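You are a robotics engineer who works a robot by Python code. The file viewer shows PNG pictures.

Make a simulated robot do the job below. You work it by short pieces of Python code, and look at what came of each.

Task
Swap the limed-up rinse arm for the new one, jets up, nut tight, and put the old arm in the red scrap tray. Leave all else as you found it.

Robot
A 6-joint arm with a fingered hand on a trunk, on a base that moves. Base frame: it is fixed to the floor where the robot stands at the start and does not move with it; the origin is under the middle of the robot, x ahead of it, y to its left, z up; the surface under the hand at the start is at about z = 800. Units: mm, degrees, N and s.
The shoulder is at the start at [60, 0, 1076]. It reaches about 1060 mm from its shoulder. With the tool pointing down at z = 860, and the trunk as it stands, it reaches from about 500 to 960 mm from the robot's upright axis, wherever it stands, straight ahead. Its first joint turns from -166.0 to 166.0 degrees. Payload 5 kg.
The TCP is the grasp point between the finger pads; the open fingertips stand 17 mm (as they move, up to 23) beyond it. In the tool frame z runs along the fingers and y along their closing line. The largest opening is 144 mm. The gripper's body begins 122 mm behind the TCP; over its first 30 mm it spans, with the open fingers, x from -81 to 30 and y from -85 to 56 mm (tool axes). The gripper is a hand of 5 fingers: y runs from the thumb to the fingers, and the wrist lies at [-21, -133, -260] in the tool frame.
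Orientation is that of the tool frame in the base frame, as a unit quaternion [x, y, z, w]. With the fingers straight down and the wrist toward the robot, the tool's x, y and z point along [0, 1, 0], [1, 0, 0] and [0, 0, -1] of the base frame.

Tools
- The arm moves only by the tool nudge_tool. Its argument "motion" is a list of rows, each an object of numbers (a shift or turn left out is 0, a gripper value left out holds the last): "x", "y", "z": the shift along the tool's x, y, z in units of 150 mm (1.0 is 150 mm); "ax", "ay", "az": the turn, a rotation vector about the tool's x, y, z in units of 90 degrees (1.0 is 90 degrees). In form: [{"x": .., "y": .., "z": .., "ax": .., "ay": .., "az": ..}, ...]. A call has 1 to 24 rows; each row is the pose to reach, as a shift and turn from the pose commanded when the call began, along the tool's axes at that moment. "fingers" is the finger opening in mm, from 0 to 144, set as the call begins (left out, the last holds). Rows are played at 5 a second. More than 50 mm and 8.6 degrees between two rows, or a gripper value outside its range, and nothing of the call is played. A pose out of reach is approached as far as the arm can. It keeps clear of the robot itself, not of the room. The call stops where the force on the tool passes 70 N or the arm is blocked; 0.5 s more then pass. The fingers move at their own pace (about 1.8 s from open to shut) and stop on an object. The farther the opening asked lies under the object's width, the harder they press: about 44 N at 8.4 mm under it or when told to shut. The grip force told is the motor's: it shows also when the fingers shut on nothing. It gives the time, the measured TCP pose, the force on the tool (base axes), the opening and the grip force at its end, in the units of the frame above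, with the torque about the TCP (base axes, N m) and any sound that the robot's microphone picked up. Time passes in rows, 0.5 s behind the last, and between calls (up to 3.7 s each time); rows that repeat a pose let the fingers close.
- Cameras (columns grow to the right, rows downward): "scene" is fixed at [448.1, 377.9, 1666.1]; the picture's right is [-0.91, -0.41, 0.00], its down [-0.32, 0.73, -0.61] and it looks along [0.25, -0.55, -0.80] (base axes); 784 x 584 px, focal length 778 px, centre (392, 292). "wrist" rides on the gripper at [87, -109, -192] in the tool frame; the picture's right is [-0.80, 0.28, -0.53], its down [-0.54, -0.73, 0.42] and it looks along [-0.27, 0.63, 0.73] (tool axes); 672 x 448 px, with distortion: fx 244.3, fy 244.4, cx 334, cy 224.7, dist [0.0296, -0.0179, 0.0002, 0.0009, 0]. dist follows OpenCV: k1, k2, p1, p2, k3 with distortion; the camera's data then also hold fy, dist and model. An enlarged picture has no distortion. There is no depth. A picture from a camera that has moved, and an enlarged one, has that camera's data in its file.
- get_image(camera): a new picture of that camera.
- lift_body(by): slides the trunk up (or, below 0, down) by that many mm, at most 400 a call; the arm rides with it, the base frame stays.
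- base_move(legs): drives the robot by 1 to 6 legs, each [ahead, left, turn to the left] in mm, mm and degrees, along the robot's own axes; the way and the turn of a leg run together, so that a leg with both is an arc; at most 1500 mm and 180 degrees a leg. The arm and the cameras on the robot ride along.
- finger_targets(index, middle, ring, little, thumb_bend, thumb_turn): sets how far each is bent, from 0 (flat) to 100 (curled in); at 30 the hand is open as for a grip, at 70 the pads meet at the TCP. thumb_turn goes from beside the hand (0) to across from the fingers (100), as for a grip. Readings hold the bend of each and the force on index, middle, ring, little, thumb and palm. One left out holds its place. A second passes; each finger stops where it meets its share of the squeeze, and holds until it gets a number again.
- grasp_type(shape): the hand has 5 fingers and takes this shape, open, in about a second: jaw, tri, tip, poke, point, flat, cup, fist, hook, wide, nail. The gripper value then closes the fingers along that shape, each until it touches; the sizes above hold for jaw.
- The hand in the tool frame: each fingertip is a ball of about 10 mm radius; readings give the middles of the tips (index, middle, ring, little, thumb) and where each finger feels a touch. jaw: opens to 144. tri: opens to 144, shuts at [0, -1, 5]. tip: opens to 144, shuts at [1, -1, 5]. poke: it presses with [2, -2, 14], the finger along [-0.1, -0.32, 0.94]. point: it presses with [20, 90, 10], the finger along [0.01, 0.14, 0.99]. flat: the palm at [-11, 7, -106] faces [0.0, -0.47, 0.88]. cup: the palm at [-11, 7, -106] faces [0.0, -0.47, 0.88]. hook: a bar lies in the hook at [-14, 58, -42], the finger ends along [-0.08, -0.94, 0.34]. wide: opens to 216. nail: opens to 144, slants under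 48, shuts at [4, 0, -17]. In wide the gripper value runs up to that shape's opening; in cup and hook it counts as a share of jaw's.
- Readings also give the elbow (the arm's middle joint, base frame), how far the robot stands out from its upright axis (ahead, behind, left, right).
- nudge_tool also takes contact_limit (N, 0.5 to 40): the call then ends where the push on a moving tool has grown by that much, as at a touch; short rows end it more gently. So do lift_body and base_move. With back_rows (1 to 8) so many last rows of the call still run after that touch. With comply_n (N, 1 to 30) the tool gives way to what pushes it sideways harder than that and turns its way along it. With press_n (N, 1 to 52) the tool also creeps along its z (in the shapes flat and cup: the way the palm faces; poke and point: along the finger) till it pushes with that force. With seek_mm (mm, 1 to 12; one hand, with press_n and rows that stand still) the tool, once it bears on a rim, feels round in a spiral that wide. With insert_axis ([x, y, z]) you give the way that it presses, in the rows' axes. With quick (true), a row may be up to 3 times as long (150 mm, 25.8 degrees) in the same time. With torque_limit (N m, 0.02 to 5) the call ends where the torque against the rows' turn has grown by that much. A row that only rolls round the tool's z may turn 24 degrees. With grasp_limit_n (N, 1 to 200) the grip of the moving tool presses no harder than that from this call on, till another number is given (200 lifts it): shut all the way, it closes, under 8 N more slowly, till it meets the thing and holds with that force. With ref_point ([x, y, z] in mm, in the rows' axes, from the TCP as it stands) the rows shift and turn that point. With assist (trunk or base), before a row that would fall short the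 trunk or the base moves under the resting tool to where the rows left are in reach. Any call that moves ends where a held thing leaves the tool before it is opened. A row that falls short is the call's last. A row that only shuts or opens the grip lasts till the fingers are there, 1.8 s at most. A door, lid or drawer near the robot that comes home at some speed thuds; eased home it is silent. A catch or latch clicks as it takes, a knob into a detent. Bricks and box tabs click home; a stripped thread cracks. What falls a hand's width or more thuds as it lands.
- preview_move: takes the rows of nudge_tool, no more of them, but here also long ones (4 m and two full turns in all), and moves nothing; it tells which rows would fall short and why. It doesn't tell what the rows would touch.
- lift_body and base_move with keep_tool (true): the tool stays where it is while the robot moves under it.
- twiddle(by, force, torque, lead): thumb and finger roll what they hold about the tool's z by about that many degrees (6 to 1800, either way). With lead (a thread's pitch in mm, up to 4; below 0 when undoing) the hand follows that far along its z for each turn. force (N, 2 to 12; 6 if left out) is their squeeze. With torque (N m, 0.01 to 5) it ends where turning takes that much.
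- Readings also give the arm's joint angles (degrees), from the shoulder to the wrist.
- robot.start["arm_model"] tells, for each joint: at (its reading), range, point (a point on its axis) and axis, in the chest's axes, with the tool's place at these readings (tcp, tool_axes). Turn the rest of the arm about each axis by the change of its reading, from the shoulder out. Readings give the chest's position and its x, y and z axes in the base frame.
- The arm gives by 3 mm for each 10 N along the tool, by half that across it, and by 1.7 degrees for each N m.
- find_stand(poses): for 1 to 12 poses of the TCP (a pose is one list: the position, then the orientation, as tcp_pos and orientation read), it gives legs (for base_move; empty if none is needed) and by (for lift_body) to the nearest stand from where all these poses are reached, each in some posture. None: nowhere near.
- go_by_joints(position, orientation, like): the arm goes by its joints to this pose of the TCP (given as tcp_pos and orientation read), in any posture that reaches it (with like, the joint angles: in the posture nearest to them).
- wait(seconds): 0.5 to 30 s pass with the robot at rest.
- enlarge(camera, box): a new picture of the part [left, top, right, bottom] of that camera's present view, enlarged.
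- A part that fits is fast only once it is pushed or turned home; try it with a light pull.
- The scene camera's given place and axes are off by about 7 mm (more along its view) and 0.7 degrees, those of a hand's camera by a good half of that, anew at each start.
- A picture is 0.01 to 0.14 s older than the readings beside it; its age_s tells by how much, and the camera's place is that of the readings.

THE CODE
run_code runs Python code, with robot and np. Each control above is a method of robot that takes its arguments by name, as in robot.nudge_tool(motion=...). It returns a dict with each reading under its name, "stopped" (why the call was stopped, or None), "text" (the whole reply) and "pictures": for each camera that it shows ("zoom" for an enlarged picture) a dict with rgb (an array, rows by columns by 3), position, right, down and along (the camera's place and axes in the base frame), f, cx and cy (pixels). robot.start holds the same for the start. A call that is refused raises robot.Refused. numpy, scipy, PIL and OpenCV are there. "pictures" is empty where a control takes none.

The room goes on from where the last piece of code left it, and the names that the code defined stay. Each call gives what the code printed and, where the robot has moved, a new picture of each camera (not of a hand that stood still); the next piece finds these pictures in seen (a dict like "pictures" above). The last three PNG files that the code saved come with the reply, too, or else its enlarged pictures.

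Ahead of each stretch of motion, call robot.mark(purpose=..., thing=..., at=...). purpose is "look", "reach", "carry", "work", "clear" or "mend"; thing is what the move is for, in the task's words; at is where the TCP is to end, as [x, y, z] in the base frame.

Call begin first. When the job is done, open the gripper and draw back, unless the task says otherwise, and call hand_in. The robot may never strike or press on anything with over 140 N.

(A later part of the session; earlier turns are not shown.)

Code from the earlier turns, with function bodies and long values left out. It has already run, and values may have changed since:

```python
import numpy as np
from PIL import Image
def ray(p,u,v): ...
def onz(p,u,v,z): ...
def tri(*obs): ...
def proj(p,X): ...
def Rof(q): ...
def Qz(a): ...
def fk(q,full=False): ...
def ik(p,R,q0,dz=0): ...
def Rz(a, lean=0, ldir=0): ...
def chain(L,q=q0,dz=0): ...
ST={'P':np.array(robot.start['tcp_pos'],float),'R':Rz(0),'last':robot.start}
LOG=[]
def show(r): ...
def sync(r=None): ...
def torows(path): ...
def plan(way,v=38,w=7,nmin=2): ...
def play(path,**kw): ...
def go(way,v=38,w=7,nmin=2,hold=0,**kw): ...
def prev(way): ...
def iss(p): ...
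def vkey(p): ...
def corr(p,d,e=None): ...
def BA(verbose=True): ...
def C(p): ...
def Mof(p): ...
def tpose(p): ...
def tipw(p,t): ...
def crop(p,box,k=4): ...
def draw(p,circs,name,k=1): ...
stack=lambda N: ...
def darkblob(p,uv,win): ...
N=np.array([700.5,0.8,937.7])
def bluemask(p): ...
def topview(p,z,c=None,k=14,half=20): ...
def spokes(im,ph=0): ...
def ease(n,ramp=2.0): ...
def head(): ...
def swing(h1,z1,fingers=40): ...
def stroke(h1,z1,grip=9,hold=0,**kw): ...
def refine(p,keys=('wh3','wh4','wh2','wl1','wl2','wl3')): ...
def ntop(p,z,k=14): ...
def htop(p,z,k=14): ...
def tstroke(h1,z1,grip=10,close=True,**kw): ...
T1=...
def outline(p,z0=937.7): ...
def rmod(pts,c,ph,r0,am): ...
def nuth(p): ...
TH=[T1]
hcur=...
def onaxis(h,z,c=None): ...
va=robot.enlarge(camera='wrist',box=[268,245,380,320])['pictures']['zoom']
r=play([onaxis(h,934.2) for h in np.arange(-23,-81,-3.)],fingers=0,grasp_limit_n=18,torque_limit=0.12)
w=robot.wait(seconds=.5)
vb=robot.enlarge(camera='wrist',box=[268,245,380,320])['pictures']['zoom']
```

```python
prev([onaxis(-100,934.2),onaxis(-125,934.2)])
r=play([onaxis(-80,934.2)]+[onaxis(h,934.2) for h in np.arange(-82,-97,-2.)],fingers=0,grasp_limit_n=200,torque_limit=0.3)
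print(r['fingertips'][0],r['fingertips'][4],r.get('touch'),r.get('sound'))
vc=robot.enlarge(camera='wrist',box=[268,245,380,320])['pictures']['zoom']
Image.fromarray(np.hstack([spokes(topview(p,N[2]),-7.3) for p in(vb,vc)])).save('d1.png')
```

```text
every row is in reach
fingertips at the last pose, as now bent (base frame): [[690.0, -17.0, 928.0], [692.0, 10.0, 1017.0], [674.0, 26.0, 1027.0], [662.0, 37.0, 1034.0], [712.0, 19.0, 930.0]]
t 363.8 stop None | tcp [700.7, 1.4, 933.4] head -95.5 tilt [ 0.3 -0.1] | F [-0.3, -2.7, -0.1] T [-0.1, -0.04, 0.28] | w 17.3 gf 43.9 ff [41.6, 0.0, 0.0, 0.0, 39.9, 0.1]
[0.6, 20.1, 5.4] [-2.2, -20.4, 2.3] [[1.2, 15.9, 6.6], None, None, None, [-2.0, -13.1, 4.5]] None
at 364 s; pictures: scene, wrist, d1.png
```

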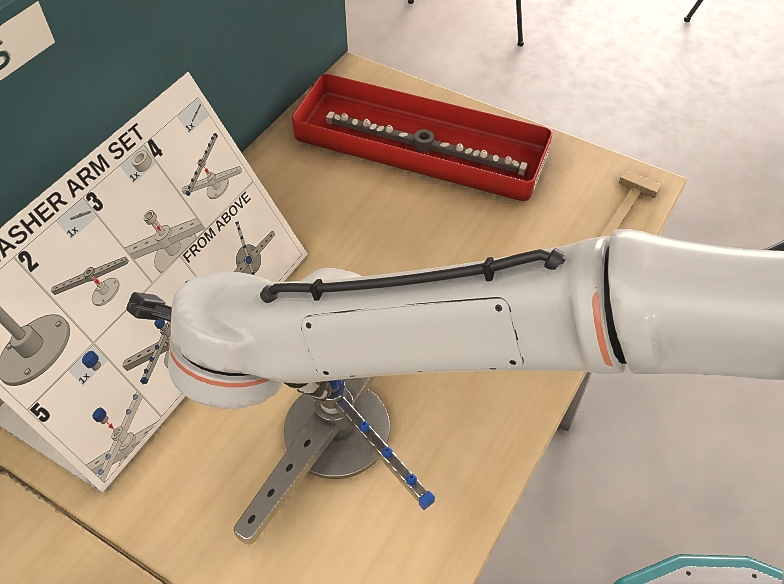

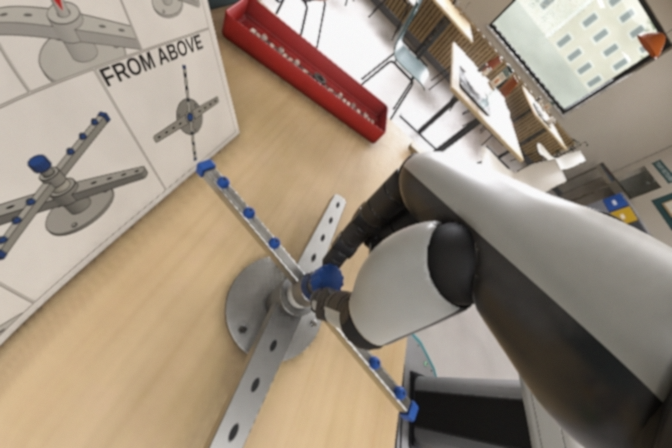

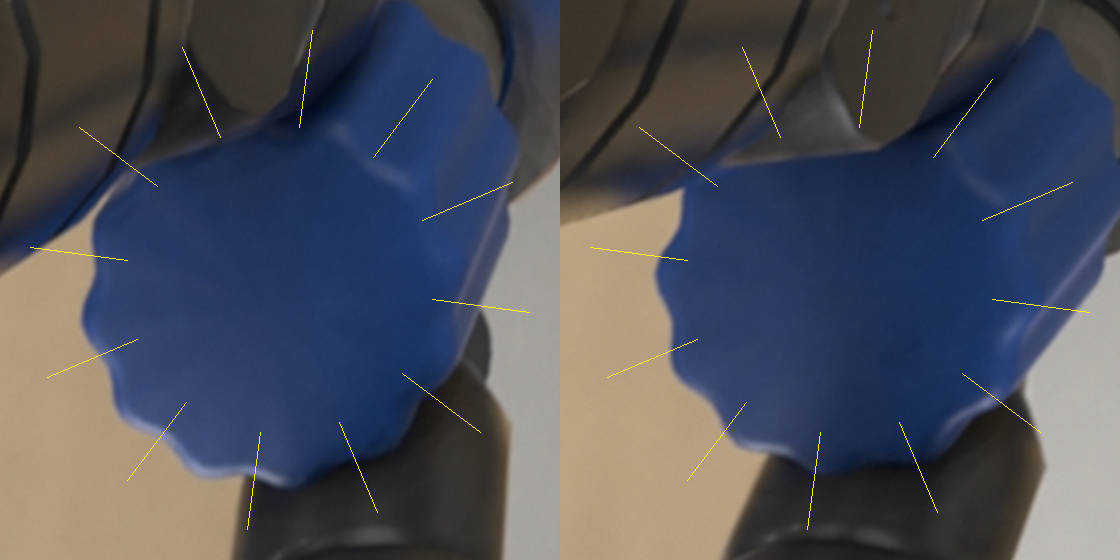

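```python
r=play([onaxis(h,934.2) for h in np.arange(-98,-109,-2.)],torque_limit=0.14)
w=robot.wait(seconds=.5);print(w['mean force'],w['ft_torque'],w['fingertips'][0],w['fingertips'][4],r.get('sound'),w.get('sound'))
vd=robot.enlarge(camera='wrist',box=[268,245,380,320])['pictures']['zoom']
Image.fromarray(np.hstack([spokes(topview(p,N[2]),-7.3) for p in(vc,vd)])).save('d1.png')
```

```text
t 365.6 stop stopped in row 6: the torque grew by the amount asked; the commanded pose is now the measured one | tcp [702.4, -0.3, 935.1] head -105.1 tilt [ 0.5 -0.4] | F [-2.0, -2.7, 0.2] T [-0.1, -0.08, 0.48] | w 17.2 gf 44.2 ff [44.2, 0.0, 0.0, 0.0, 41.4, 0.0]
clock: 365.6
tcp_pos: [702.4, -0.3, 935.1]
orientation: [0.991, -0.131, 0.005, 0.003]
ft_force: [-2.0, -2.7, 0.2]
ft_torque: [-0.1, -0.08, 0.48]
grip_width: 17.2
grasp_force: 44.2
shape: tip
bend: [64.0, 100.0, 100.0, 100.0, 64.0, 100.0]
finger forces: [44.2, 0.0, 0.0, 0.0, 41.4, 0.0]
fingertips: [[1.0, 18.9, 6.1], [-12.2, -3.1, -83.3], [-34.4, -6.3, -92.5], [-52.0, -7.3, -99.5], [-4.5, -19.4, 3.2]]
touch: [[0.1, 13.9, 6.0], -, -, -, [-2.7, -12.3, 2.5]]
joint angles: [-11.8, 43.0, 0.0, 68.5, -66.6, 106.0, 90.6]
elbow: [321.8, 55.2, 1307.0]
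joints allow a turn about the tool's z of: [40.0, -90.0]
trunk travel left (down, up): [-485.0, 105.0]
robot x, y, heading: [-0.1, 1.2, 0.1]
stands out: [836.0, 319.0, 319.0, 319.0]
chest position: [1.2, 0.4, 1075.3]
chest axes: [[1.0, 0.0001, -0.0015], [-0.0001, 1.0, -0.0005], [0.0015, 0.0005, 1.0]]
stopped in row 6: the torque grew by the amount asked; the commanded pose is now the measured one
[-1.46, -2.4, -0.07] [-0.14, -0.02, 0.45] [1.1, 19.4, 5.7] [-4.5, -19.4, 3.2] None None
at 366 s; pictures: scene, wrist, d1.png
```

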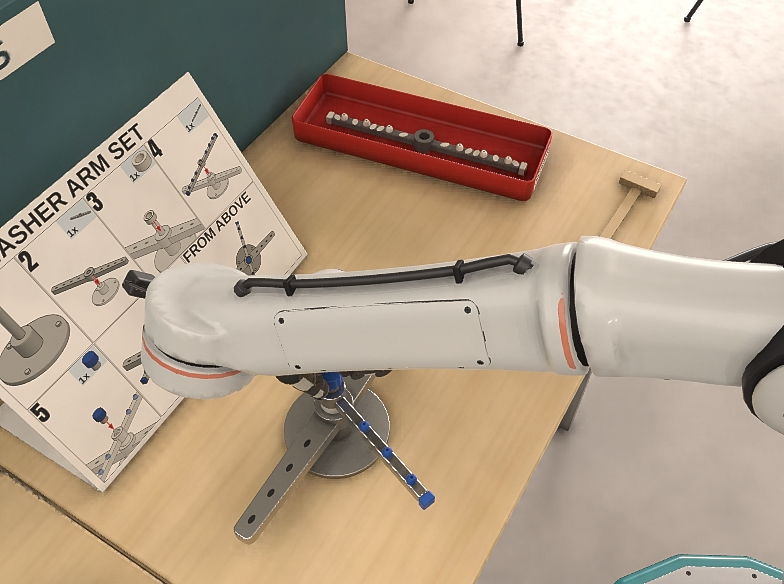

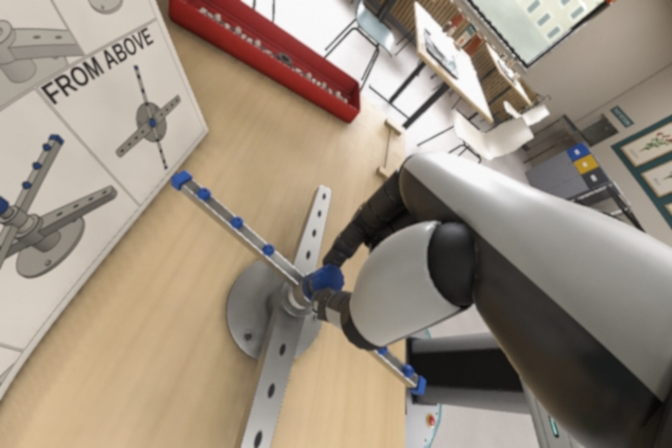

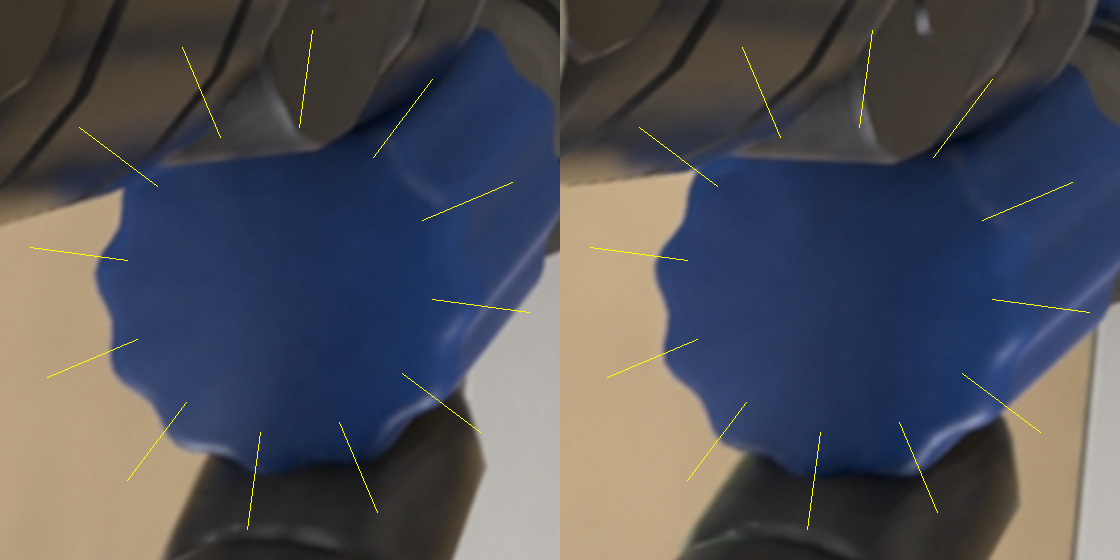

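```python
robot.mark(purpose='clear',thing='nut',at=[520,-230,1050])
P=ST['P'].copy();R=ST['R'].copy()
r=play([(P,R),(P+[0,0,5],R),(P+[0,0,20],R),(P+[0,0,45],R)],fingers=56)
r=go([([665,-40,1025],Rz(-85)),([520,-230,1050],Rz(-20))],v=32,w=6,fingers=140)
e1=robot.enlarge(camera='scene',box=[265,330,395,427])['pictures']['zoom'];print('nut height, phase',nuth(e1))
e2=robot.enlarge(camera='scene',box=[220,280,450,550])['pictures']['zoom']
e3=robot.enlarge(camera='wrist',box=[60,20,300,200])['pictures']['zoom']
print([ (x['clock'],x.get('sound')) for x in LOG if x.get('sound')], [k for k in set().union(*[set(x) for x in LOG]) if k not in robot.start])
```

```text
t 369.0 stop None | tcp [701.2, -1.2, 979.8] head -106.0 tilt [ 0.3 -0.3] | F [0.4, -0.6, -0.2] T [0.0, 0.0, 0.0] | w 56.1 gf 0.1 ff [0.1, 0.0, 0.0, 0.0, 0.1, 0.0]
t 373.1 stop None | tcp [515.3, -229.5, 1046.9] head -20.9 tilt [0.1 0.2] | F [0.1, -0.4, 0.2] T [-0.04, 0.0, 0.01] | w 131.7 gf 0.0 ff [0.0, 0.0, 0.0, 0.1, 0.1, 0.0]
nut height, phase (np.float64(0.02), np.float64(28.2), 76, np.float64(0.09))
[] ['fingers rolled', 'stopped in row 8', 'stopped in row 7', 'strokes', 'touch', "joints allow a turn about the tool's z of", 'mean force', 'stopped in row 6', 'stopped in row 17', 'stopped in row 10']
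at 374 s; pictures: scene, wrist, 224_zoom.png, 225_zoom.png, 226_zoom.png
```

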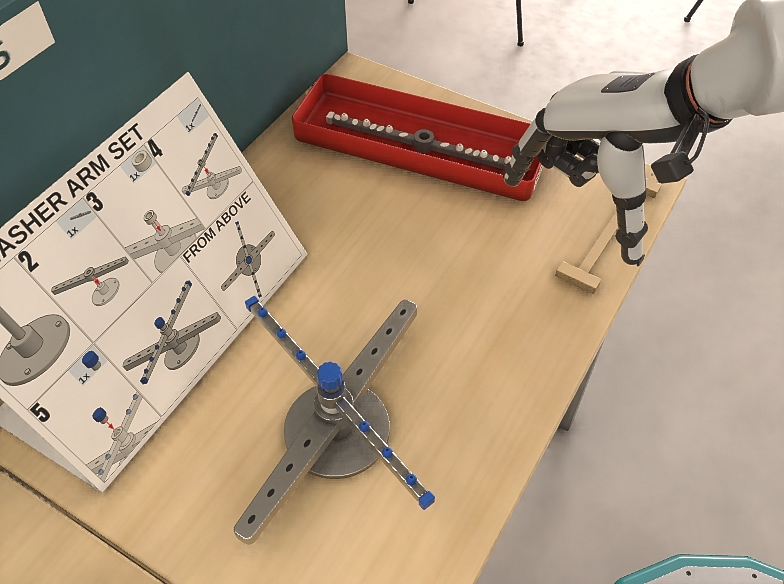

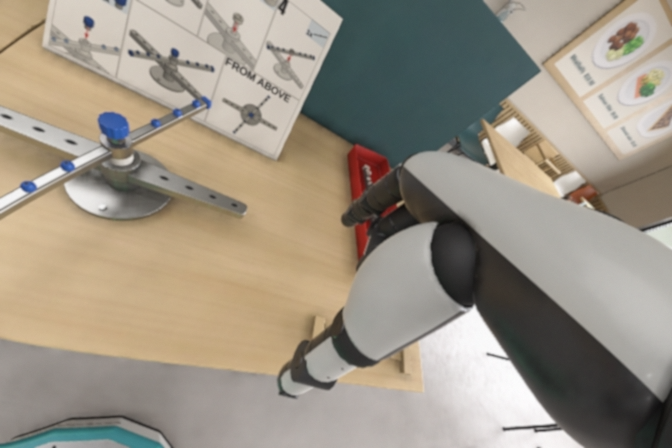

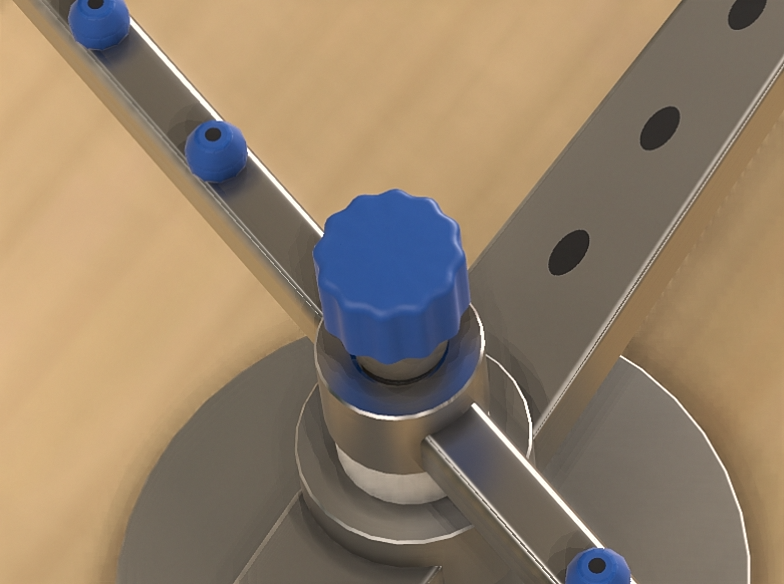

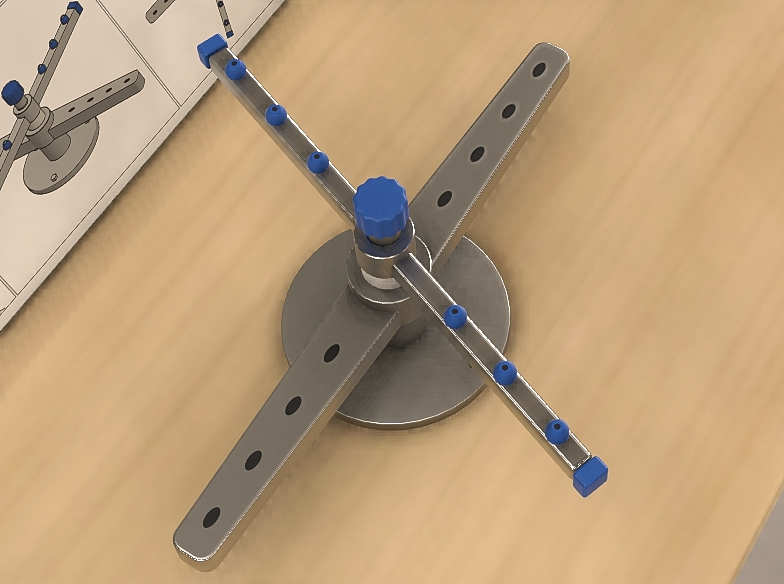

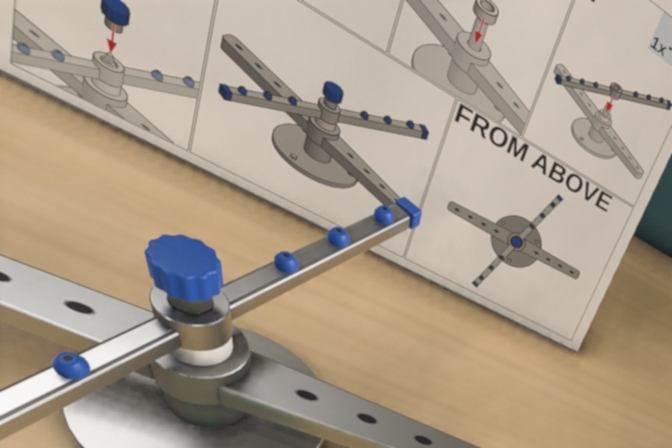

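Request:
hand_in()

```text
Handed in.
```

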